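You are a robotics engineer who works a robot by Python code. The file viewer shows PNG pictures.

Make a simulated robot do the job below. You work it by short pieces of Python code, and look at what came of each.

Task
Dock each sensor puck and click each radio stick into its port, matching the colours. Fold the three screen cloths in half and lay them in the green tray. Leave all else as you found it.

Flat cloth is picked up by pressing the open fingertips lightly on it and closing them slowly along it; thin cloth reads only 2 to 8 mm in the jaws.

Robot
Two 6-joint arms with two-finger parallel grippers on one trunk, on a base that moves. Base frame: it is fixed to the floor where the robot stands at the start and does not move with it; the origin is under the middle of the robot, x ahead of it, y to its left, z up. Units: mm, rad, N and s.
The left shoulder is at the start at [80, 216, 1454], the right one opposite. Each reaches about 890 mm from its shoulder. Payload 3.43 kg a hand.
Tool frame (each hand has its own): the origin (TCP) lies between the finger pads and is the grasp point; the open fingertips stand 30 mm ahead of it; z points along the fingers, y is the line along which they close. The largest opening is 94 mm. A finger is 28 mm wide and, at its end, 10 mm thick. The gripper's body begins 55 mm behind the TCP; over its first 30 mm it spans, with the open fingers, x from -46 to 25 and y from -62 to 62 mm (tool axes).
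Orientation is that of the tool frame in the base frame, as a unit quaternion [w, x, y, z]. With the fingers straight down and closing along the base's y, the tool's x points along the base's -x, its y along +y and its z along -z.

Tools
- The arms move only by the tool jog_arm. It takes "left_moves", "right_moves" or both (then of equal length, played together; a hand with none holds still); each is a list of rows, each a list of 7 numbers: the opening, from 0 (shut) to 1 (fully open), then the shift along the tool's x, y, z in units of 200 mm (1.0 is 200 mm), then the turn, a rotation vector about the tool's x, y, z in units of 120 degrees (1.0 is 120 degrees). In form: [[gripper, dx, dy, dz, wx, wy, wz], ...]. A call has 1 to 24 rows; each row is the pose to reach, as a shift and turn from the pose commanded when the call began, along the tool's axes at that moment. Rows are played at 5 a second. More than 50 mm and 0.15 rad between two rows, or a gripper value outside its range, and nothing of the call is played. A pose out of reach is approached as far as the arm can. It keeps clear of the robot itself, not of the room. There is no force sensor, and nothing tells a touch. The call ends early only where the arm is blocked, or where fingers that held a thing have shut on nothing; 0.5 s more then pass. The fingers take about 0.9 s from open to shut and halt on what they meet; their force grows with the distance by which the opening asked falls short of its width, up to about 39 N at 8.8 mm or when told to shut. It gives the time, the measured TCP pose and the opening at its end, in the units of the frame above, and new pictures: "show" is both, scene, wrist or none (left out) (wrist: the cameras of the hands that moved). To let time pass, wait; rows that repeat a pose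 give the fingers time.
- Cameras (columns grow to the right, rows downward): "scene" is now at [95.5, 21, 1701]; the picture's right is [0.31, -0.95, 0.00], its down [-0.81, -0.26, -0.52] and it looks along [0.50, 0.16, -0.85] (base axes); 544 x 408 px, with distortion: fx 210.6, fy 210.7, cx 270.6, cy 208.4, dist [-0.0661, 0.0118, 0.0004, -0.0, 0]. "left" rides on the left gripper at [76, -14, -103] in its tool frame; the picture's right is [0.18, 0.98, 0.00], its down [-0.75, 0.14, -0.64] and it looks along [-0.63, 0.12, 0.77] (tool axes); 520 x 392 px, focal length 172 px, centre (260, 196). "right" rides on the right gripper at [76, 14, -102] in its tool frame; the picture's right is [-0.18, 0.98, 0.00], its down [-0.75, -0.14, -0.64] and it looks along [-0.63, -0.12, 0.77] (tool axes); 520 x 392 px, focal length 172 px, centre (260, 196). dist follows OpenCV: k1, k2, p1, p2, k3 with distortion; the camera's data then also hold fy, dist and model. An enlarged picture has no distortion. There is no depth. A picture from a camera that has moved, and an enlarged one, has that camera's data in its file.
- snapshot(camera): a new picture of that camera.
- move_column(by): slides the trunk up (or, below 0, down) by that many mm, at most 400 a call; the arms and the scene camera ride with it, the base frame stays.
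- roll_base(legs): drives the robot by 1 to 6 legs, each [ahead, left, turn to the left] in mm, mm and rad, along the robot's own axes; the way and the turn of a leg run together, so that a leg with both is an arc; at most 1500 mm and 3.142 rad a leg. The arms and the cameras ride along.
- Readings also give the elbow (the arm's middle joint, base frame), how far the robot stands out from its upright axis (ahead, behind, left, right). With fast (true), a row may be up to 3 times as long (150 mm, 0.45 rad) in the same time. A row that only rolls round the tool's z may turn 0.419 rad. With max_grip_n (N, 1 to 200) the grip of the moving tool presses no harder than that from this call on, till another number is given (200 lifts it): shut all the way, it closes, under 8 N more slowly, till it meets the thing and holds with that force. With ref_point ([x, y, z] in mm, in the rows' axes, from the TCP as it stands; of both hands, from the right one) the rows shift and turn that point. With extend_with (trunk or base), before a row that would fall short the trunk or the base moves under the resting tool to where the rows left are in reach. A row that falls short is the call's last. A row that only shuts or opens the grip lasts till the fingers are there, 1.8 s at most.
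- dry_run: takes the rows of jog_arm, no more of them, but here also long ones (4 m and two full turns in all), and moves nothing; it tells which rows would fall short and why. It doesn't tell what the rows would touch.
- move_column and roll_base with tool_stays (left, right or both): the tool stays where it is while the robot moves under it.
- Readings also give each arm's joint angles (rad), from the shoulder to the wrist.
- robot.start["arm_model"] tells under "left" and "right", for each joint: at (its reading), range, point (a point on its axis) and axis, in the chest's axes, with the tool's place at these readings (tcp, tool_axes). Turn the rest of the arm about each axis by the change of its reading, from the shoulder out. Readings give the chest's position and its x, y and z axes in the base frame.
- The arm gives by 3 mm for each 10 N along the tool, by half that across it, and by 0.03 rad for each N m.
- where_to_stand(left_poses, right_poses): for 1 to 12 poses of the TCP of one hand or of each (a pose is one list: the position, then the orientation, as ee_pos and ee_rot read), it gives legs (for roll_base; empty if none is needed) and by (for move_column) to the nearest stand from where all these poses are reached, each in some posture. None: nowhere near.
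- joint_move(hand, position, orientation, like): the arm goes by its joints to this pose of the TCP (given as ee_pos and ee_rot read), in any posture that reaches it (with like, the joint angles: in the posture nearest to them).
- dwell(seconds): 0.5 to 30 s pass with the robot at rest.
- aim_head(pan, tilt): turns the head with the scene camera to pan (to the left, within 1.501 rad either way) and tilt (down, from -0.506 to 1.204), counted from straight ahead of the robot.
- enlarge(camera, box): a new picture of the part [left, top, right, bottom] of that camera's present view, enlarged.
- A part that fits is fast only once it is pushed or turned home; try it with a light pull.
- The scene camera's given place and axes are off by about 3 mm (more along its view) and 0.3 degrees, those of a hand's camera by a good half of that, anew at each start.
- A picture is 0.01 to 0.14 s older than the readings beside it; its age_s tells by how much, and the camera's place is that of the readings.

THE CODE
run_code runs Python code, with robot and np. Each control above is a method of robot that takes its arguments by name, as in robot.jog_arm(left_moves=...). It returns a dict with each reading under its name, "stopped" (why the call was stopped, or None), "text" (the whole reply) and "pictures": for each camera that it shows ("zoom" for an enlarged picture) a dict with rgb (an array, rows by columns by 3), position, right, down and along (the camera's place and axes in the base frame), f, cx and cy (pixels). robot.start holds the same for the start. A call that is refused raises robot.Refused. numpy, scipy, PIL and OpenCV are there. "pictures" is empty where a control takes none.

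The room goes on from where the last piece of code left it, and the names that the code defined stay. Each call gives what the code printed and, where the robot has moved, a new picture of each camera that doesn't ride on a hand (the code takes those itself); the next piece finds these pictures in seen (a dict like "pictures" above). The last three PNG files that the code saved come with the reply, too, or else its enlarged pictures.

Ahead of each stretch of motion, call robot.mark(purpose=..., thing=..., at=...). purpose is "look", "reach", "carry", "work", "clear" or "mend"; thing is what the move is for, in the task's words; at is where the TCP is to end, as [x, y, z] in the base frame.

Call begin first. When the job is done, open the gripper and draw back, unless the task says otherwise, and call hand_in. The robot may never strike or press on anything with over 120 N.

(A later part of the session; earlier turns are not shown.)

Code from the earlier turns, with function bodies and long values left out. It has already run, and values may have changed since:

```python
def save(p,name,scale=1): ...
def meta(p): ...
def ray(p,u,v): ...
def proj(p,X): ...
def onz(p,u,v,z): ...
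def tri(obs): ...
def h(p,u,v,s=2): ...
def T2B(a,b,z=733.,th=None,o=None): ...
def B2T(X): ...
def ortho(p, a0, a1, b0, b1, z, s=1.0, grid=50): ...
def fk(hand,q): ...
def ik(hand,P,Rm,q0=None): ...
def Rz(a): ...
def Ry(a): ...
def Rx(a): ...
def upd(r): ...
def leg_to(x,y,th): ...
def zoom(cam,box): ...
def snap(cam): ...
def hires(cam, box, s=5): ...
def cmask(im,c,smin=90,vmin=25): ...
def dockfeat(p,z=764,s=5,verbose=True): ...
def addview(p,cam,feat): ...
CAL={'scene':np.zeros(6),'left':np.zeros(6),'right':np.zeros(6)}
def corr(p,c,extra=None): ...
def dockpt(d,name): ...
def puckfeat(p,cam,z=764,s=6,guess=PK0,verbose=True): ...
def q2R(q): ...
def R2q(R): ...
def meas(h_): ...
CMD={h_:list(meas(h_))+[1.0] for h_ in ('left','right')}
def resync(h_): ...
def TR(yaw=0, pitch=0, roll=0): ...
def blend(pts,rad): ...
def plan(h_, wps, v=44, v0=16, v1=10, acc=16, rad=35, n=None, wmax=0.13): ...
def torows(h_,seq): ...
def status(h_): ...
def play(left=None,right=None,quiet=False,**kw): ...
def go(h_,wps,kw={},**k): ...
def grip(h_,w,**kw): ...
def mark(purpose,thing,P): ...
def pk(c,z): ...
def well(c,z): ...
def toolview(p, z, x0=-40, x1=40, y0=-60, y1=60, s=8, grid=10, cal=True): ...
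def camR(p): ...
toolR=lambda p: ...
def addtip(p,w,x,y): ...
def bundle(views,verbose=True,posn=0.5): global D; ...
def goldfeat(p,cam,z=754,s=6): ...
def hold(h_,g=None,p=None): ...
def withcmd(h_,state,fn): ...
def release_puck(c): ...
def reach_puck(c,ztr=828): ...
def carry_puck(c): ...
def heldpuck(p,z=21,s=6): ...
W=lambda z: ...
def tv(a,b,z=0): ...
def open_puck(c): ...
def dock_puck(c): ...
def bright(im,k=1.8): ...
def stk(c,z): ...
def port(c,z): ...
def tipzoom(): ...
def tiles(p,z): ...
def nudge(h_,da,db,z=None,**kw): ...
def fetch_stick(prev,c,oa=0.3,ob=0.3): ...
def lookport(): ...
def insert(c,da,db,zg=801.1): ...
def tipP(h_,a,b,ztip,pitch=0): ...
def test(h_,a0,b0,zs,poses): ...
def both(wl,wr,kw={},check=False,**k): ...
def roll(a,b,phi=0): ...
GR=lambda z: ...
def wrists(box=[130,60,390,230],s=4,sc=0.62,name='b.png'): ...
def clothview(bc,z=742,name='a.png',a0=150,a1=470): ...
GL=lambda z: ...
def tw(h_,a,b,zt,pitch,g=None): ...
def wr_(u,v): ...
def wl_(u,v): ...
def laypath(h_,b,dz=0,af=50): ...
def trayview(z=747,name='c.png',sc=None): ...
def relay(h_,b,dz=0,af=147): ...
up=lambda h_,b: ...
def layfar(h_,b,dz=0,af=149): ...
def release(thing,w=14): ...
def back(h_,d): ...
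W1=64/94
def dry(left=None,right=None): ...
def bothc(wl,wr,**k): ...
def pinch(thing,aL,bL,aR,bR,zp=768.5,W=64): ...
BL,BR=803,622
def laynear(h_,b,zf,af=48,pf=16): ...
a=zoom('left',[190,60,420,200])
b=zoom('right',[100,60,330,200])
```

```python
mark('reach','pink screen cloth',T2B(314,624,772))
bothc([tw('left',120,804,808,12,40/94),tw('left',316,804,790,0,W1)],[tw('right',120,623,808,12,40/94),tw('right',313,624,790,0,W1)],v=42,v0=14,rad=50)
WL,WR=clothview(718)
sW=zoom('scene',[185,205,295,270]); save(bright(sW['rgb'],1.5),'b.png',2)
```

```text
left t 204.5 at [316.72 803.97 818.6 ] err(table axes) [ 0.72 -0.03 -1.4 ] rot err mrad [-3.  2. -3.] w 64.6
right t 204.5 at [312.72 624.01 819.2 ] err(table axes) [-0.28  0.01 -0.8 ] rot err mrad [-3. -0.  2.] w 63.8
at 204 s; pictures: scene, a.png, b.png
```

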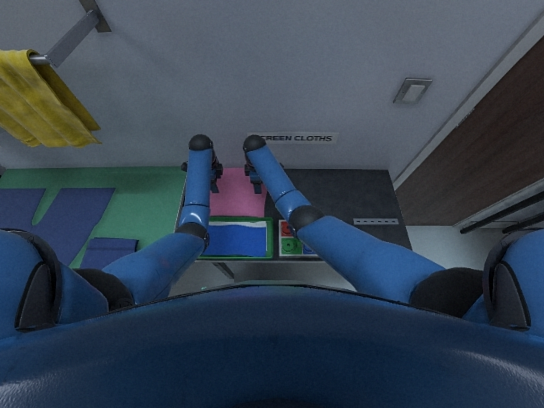

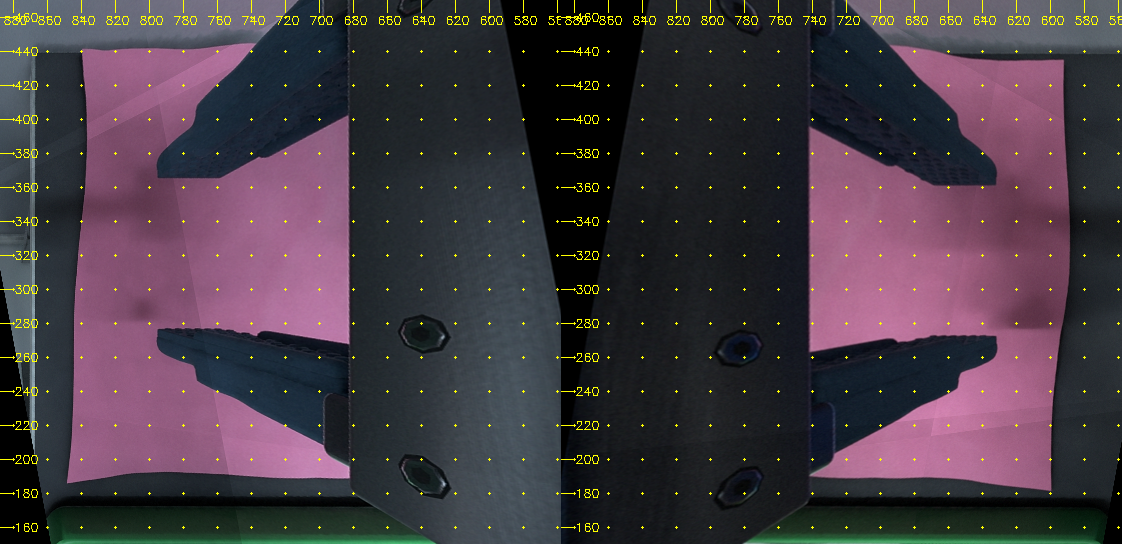

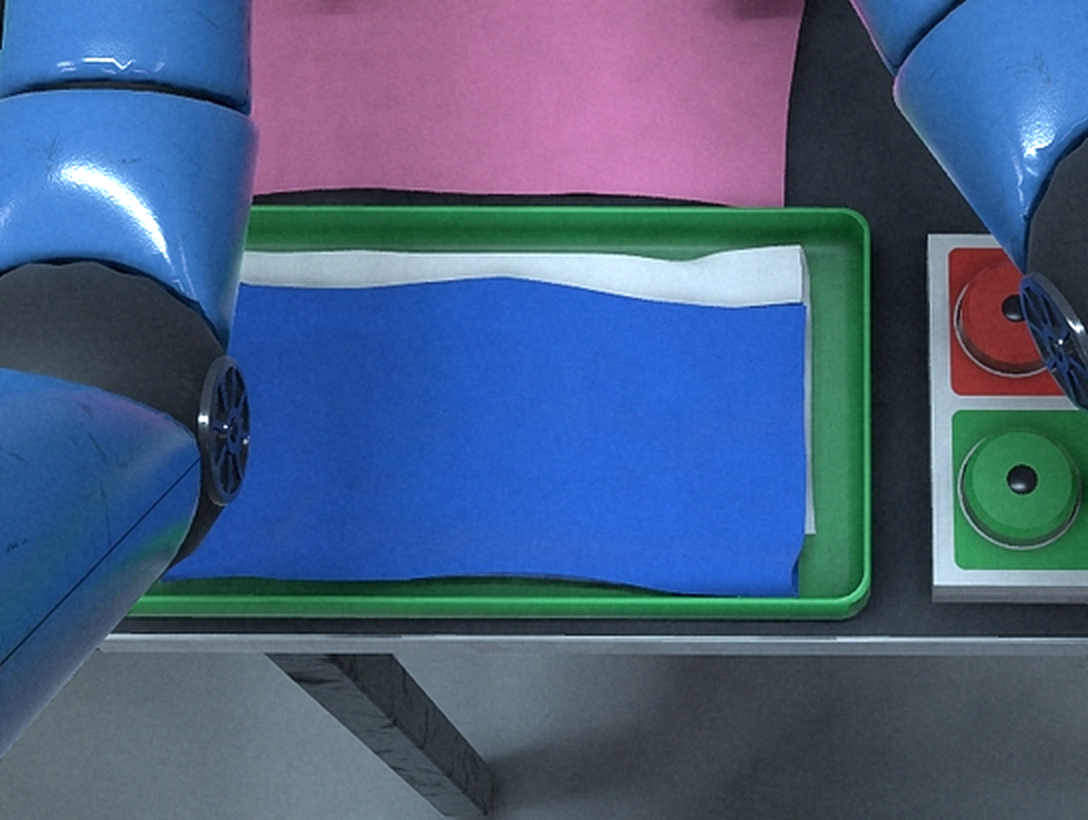

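```python
pinch('pink screen cloth',317.5,805,315,625,zp=768.6)
WL,WR=clothview(718)
a=zoom('left',[197,90,324,190]); b=zoom('right',[197,90,324,190]); save(bright(np.hstack([a['rgb'],b['rgb']]),1.3),'c.png',1.3)
sW=zoom('scene',[180,155,290,240]); save(bright(ortho(corr(sW,CAL['scene']),150,470,555,885,742,2.6,grid=20),1.5),'b.png')
```

```text
left t 205.7 at [317.89 804.89 772.1 ] err(table axes) [ 0.39 -0.11  3.5 ] rot err mrad [-2. -3.  0.] w 64.2
right t 205.7 at [315.31 625.08 772.1 ] err(table axes) [0.31 0.08 3.5 ] rot err mrad [-2. -3.  3.] w 63.8
left t 214.0 at [317.76 804.32 772.1 ] err(table axes) [ 0.26 -0.68  3.5 ] rot err mrad [ 4. -5. -3.] w 2.3
right t 214.0 at [315.15 625.88 772.2 ] err(table axes) [0.15 0.88 3.6 ] rot err mrad [ 1. -6.  2.] w 6.5
at 214 s; pictures: scene, a.png, c.png, b.png
```

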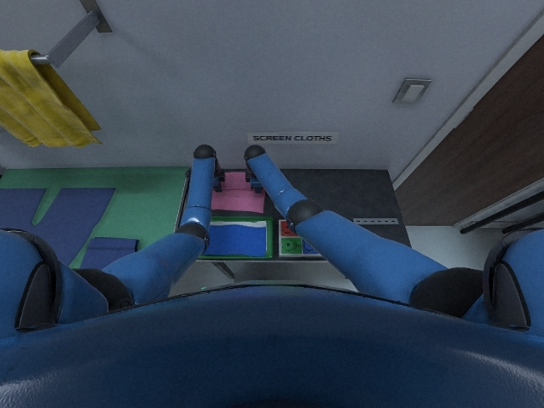

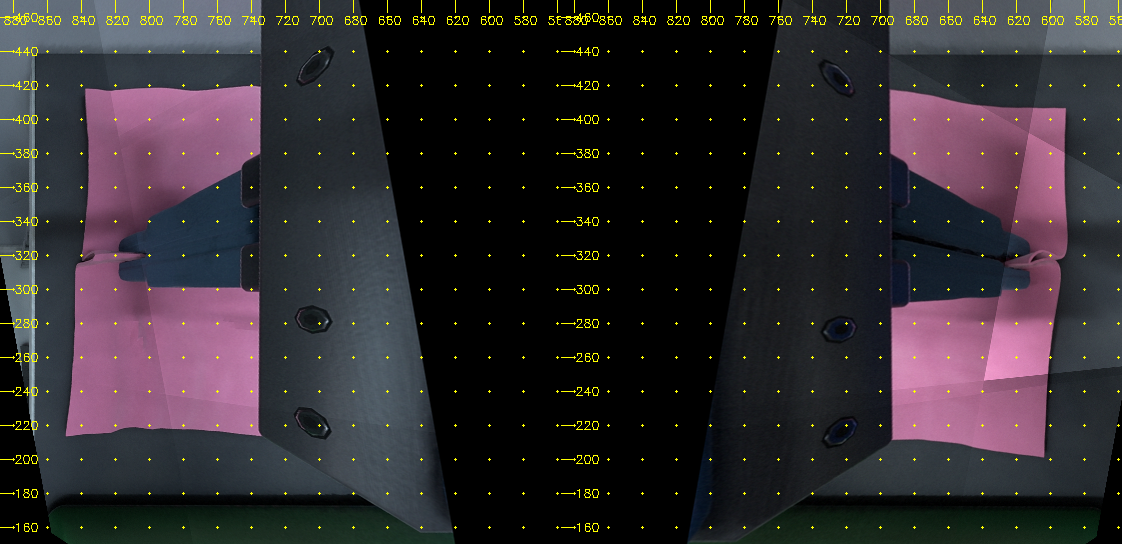

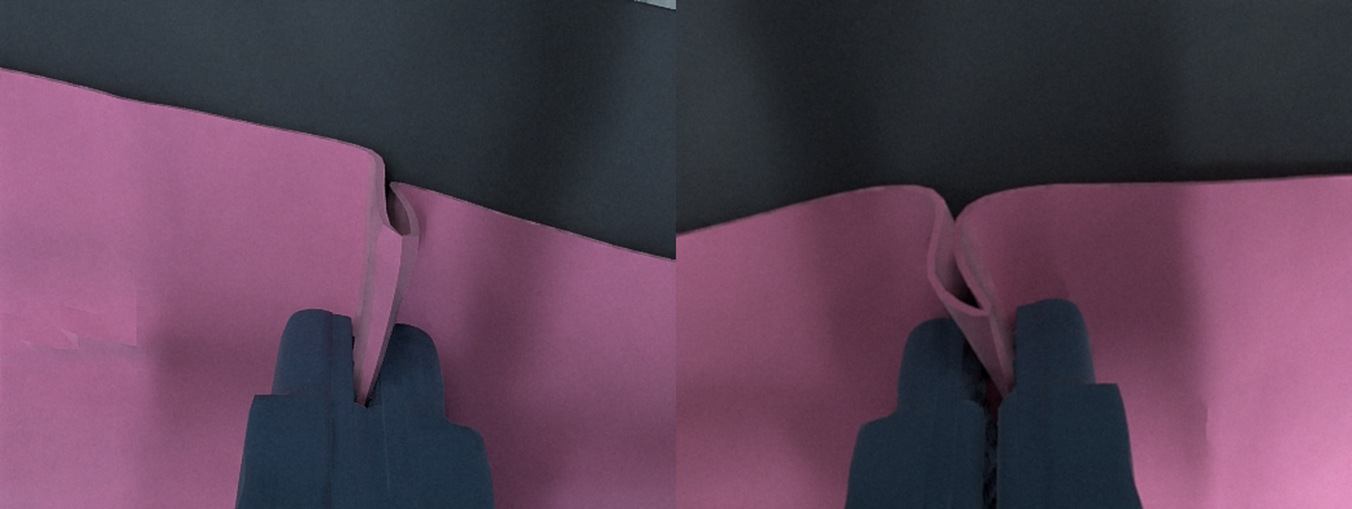

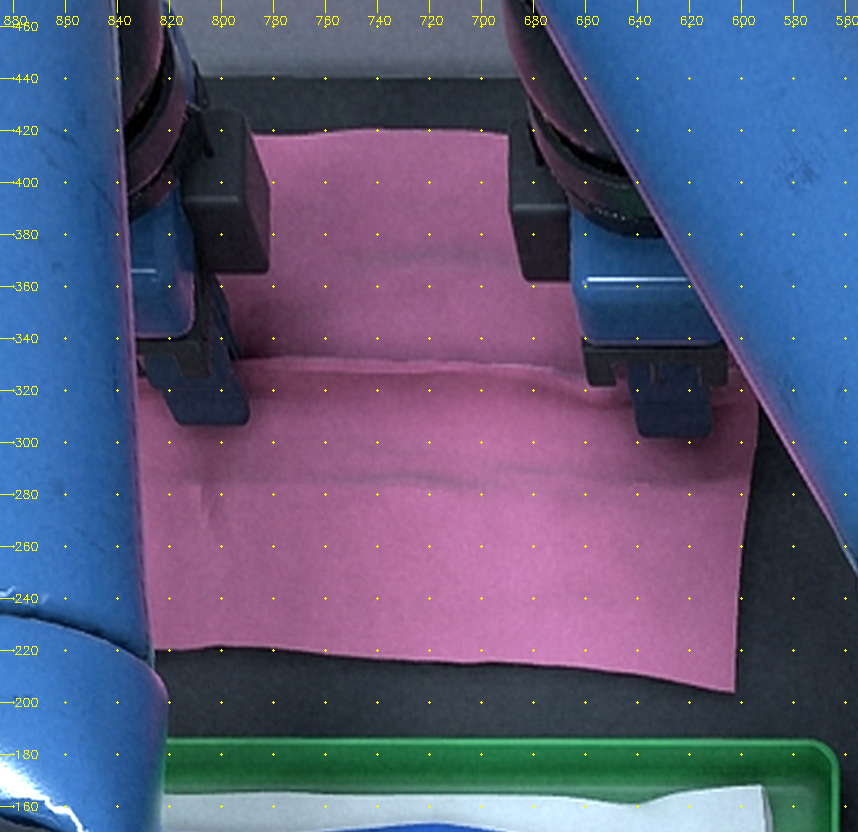

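```python
mark('work','pink screen cloth',tw('right',208,621,884,23)[0])
BL,BR=801.5,621
bothc([tw('left',317,804.5,800,0),tw('left',310,804,884,14),tw('left',208,BL,884,23)],[tw('right',315,625,800,0),tw('right',310,624,884,14),tw('right',208,BR,884,23)],v=24,v0=8,v1=8,acc=8,rad=[25,30])
WL=hires('left',[0,30,330,260],3); WR=hires('right',[190,30,520,260],3)
save(np.hstack([bright(WL['rgb'],1.2),bright(WR['rgb'],1.3)]),'b.png',0.7)
sW=zoom('scene',[170,160,310,265]); save(bright(sW['rgb'],1.5),'a.png',2)
```

```text
left t 217.2 at [196.99 801.45 910.7 ] err(table axes) [ 0.71 -0.05 -0.92] rot err mrad [-4.  5. -4.] w 2.3
right t 217.2 at [196.16 621.49 910.7 ] err(table axes) [-0.12  0.49 -0.92] rot err mrad [ 4.  4. -3.] w 2.7
at 218 s; pictures: scene, b.png, a.png
```

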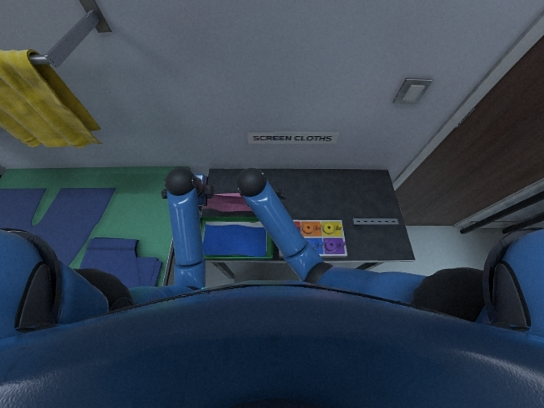

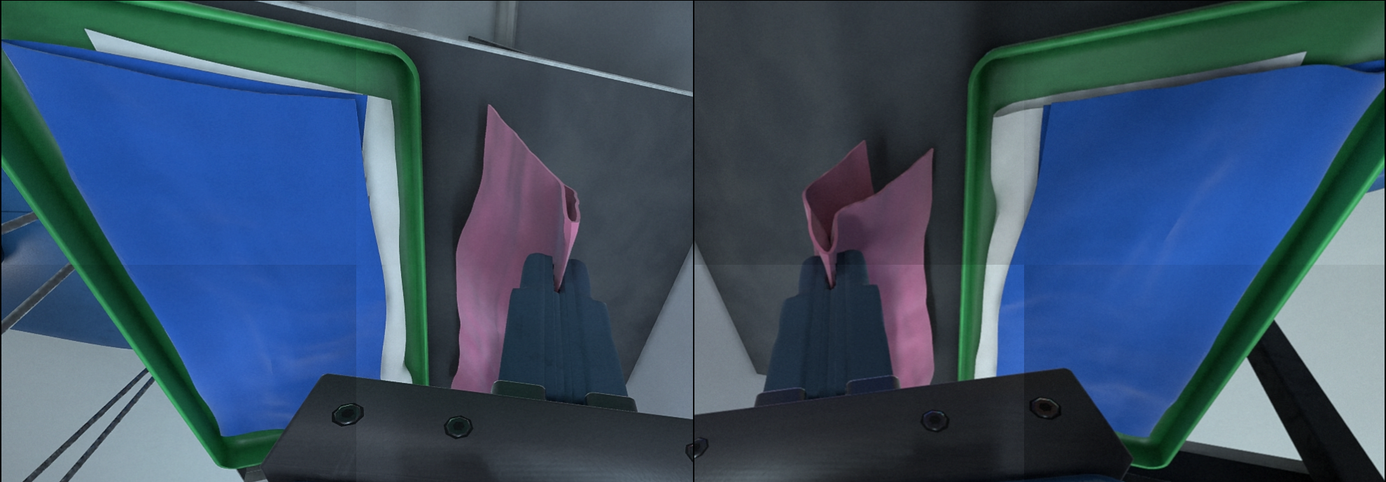

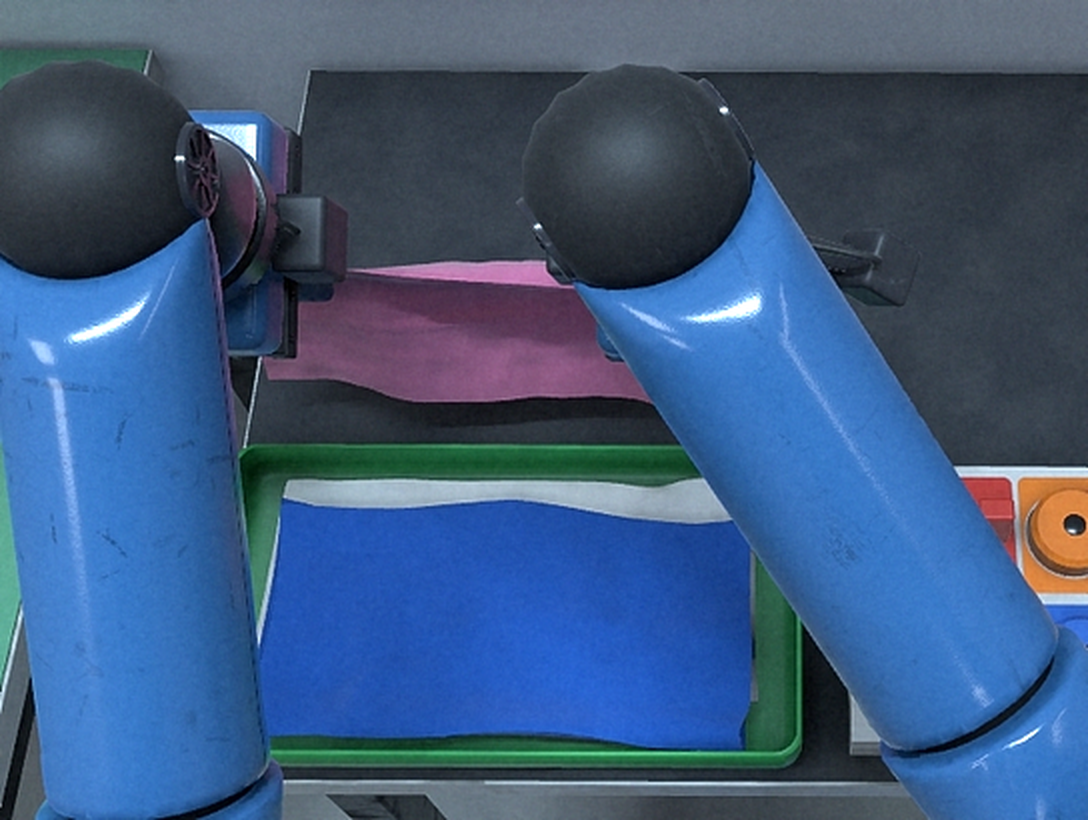

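```python
mark('carry','pink screen cloth',tw('right',55,BR,769,17)[0])
lp=lambda h_,b:[tw(h_,196,b,861,23),tw(h_,150,b,847,22),tw(h_,106,b,823,20),tw(h_,79,b,798,18),tw(h_,55,b,769,17)]
bothc(lp('left',BL),lp('right',BR),v=18,v0=10,v1=7,acc=8,rad=25)
WL,WR,sW=trayview(760)
a=zoom('left',[190,60,480,220]); b=zoom('right',[40,60,330,220]); save(np.vstack([a['rgb'],bright(b['rgb'],1.2)]),'b.png',1.7)
```

```text
left t 221.3 at [ 46.09 800.79 796.9 ] err(table axes) [-0.14 -0.71 -0.79] rot err mrad [-2. -4.  3.] w 2.3
right t 221.3 at [ 45.73 620.98 796.1 ] err(table axes) [-0.5  -0.02 -1.59] rot err mrad [-0. -3. -1.] w 2.7
at 221 s; pictures: scene, c.png, b.png
```

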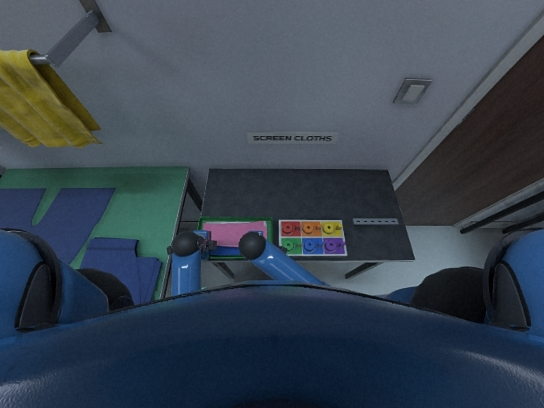

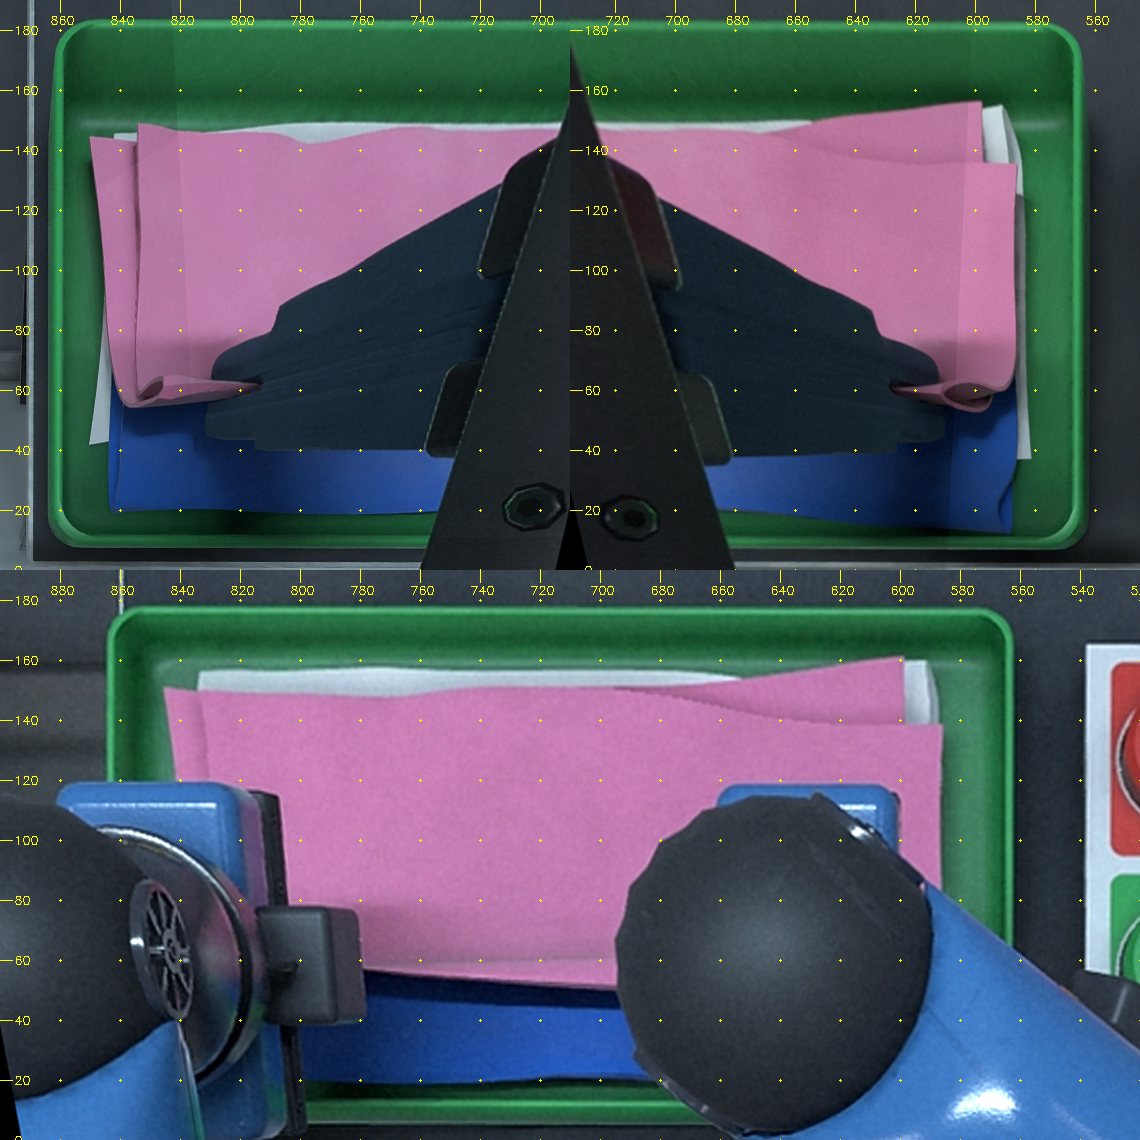

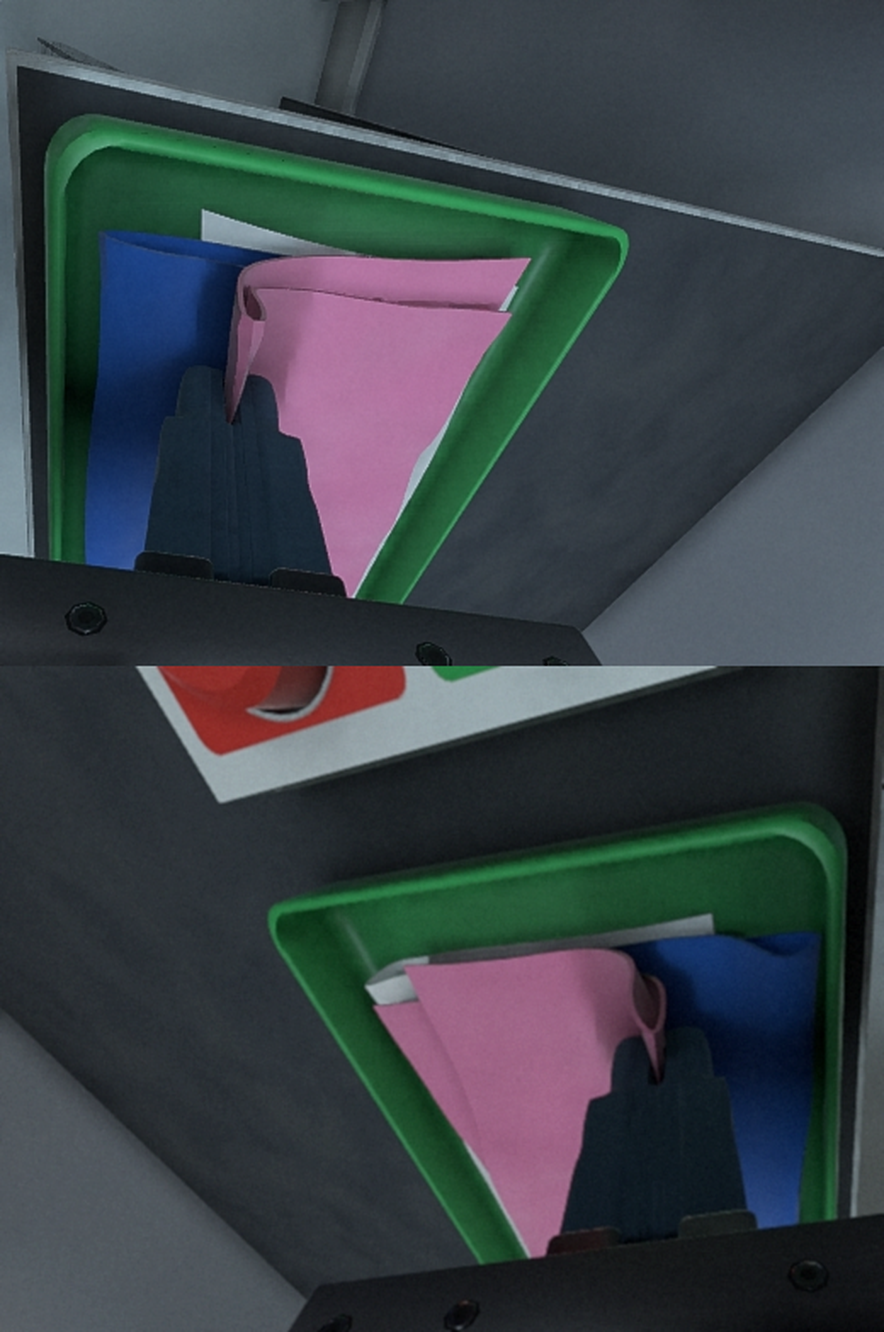

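```python
release('pink screen cloth',26)
wl=[(back('left',42),),(tw('left',70,806,850,17)[0],None,60/94)]
wr=[(back('right',42),),(tw('right',75,560,860,17)[0],None,60/94)]
mark('clear','pink screen cloth',wr[-1][0])
bothc(wl,wr,v=26,v0=10,v1=10,rad=14)
WL,WR,sW=trayview(760)
a=zoom('left',[190,50,420,200]); b=zoom('right',[100,80,330,230]); save(np.vstack([a['rgb'],bright(b['rgb'],1.2)]),'b.png',1.7)
```

```text
left t 223.8 at [ 61.62 805.74 877.4 ] err(table axes) [ 0.39 -0.26 -1.29] rot err mrad [-3.  1.  3.] w 60.0
right t 223.8 at [ 66.15 559.59 887.8 ] err(table axes) [-0.08 -0.41 -0.89] rot err mrad [ 2. -2.  1.] w 60.0
at 224 s; pictures: scene, c.png, b.png
```

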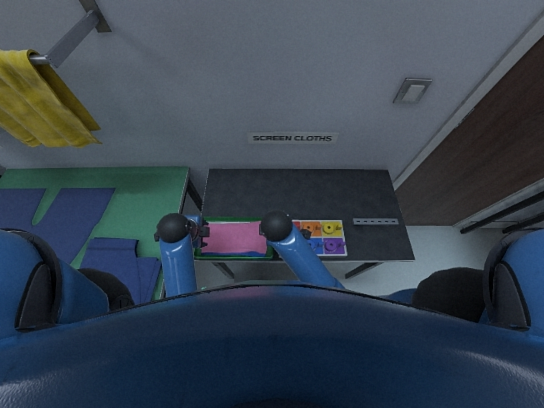

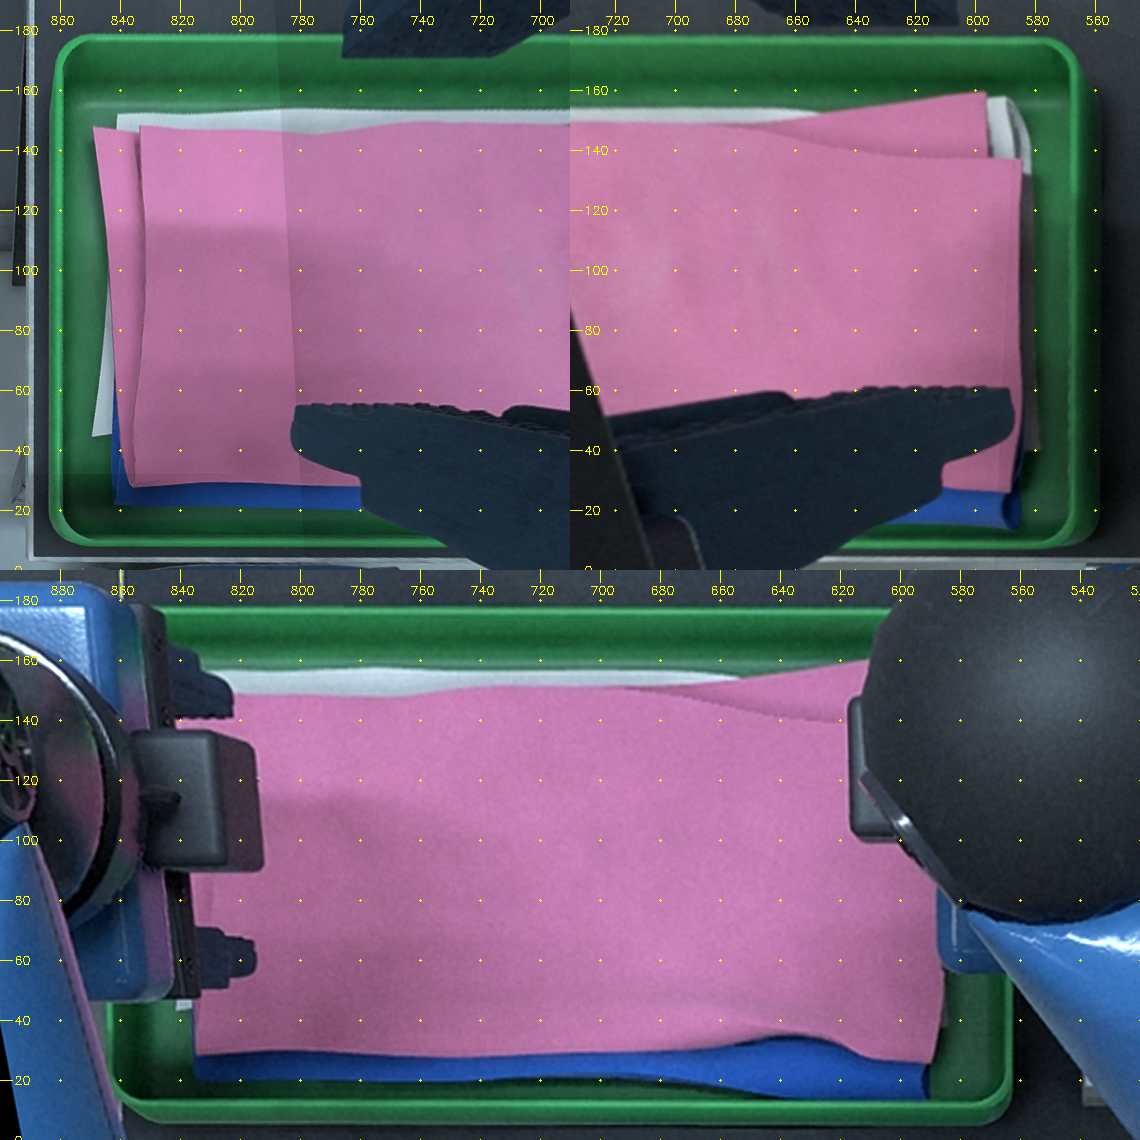

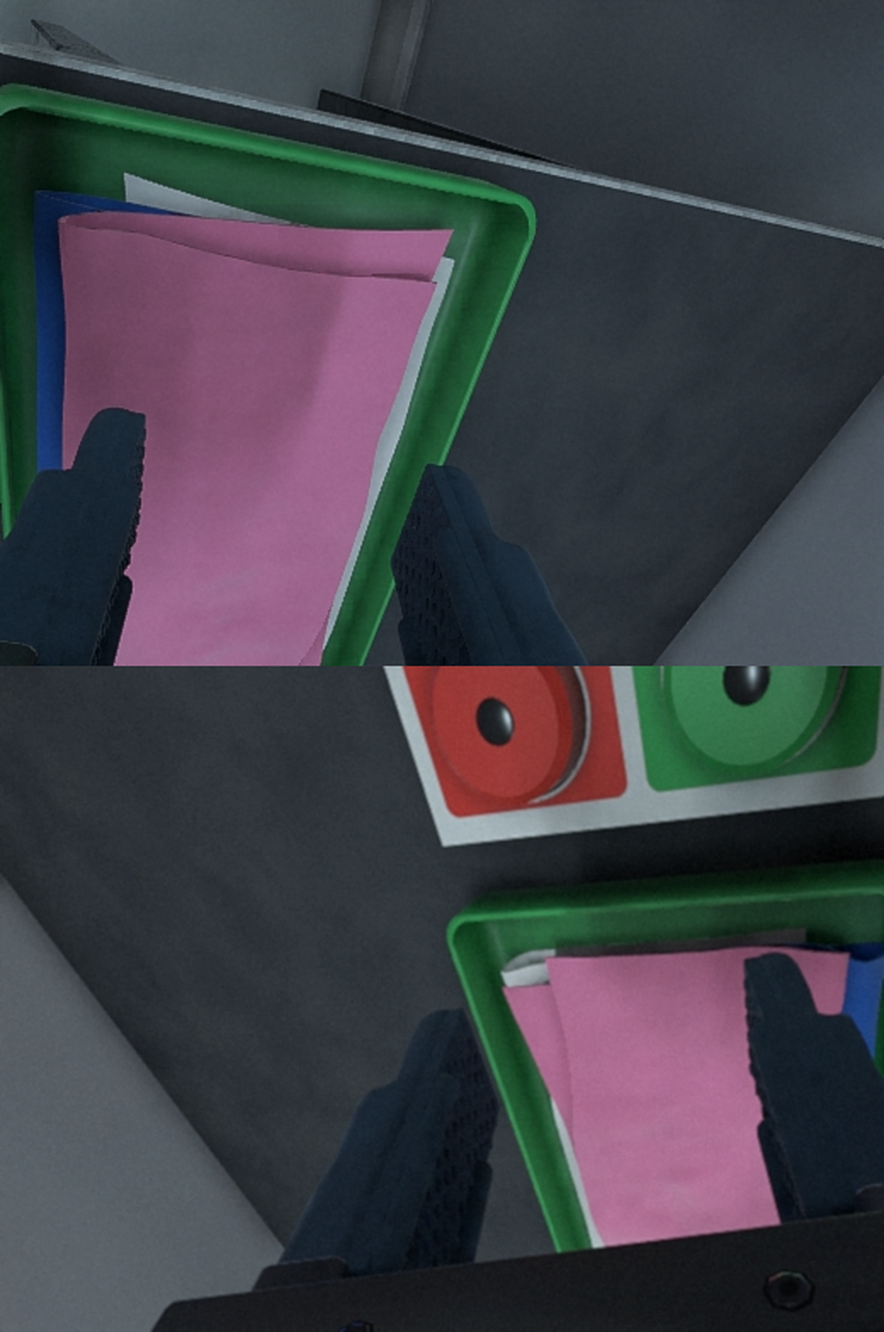

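```python
Lf=snap('left'); Rf=snap('right'); save(bright(np.hstack([Lf['rgb'],Rf['rgb']]),1.3),'a.png',1.4)
sD=zoom('scene',[270,205,410,275]); save(bright(sD['rgb'],1.5),'b.png',2)
```

```text
at 224 s; pictures: a.png, b.png
```

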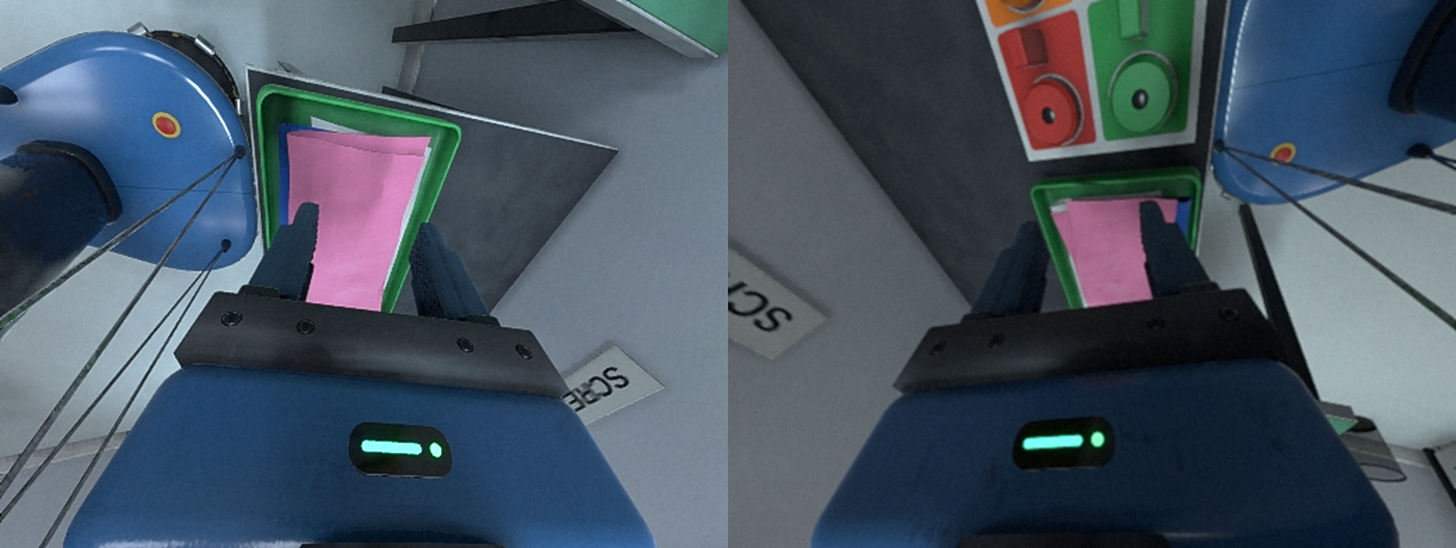

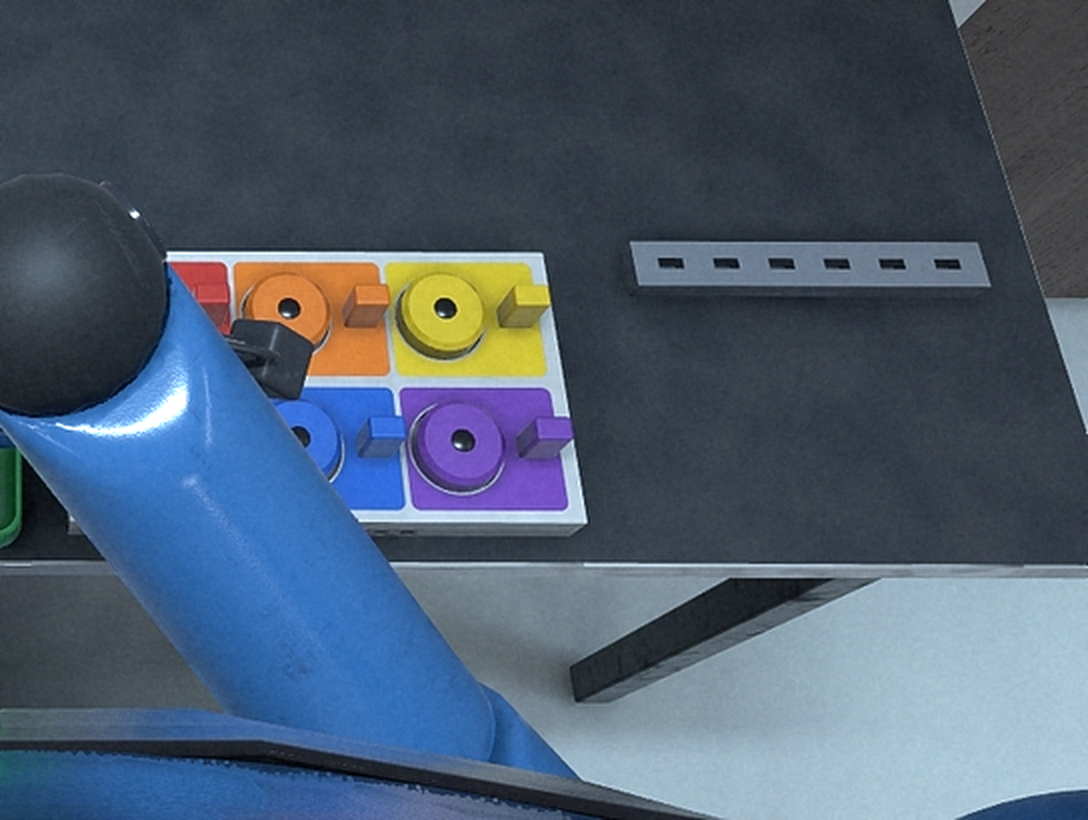

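```python
mark('clear','pink screen cloth',CMD['right'][0]+tv(-160,0))
roll(-436,568)
sF=zoom('scene',[195,160,335,245]); save(bright(sF['rgb'],1.4),'a.png',2)
save(bright(ortho(corr(sF,CAL['scene']),-20,200,260,890,770,2,grid=0),1.4),'b.png')
```

```text
base [-441.42  569.16    0.  ] heading 0.07 stands out [390.0, 360.0, 380.0, 380.0]
left t 225.8 at [-101.59  805.3   878.  ] err(table axes) [0. 0. 0.] rot err mrad [0. 0. 0.] w 60.0
right t 225.8 at [-97.28 559.5  887.8 ] err(table axes) [0. 0. 0.] rot err mrad [0. 0. 0.] w 60.0
at 226 s; pictures: scene, a.png, b.png
```

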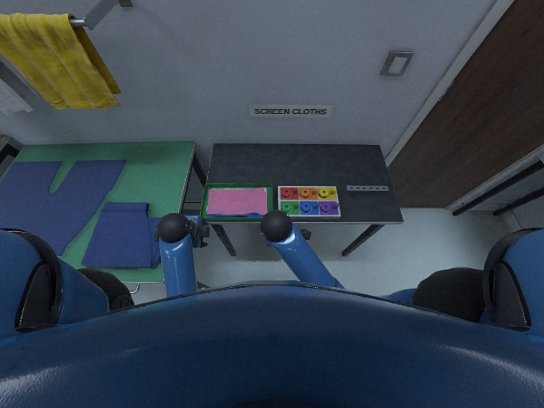

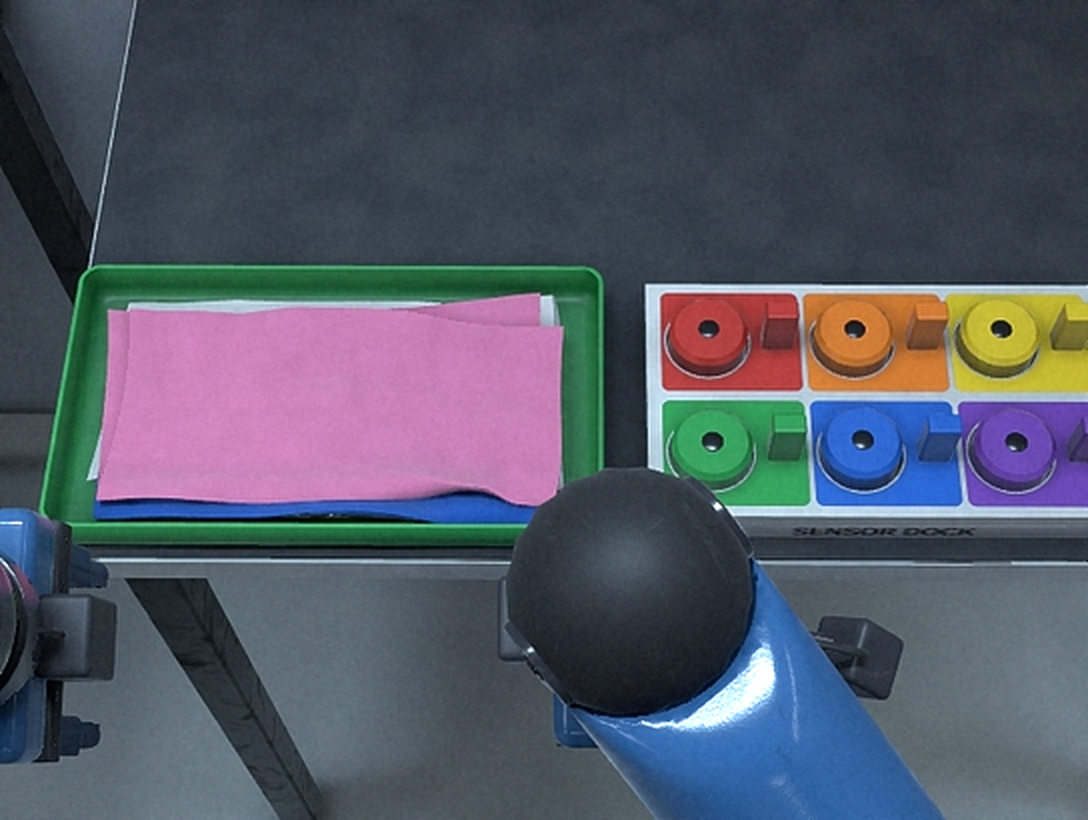

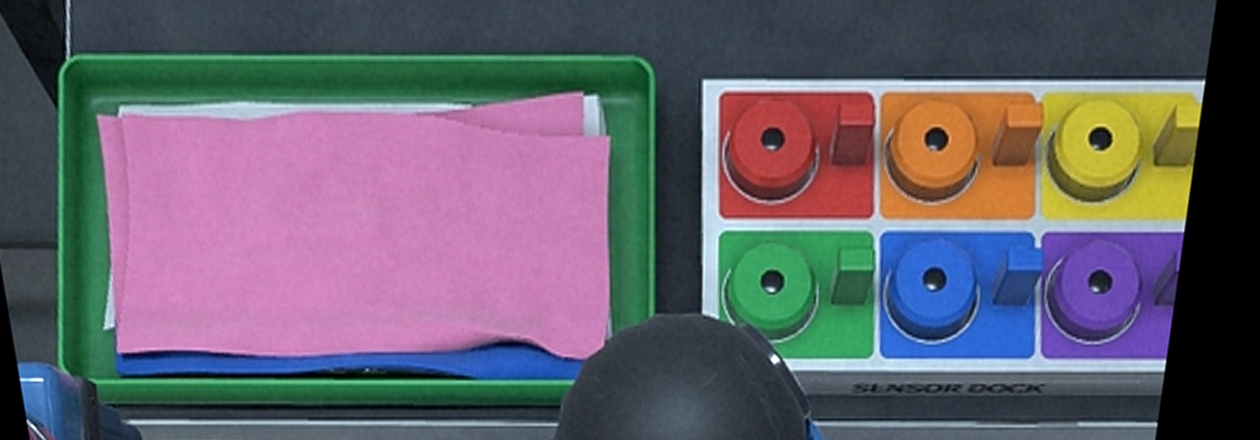

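Request:
hand_in()

```text
Handed in.
```

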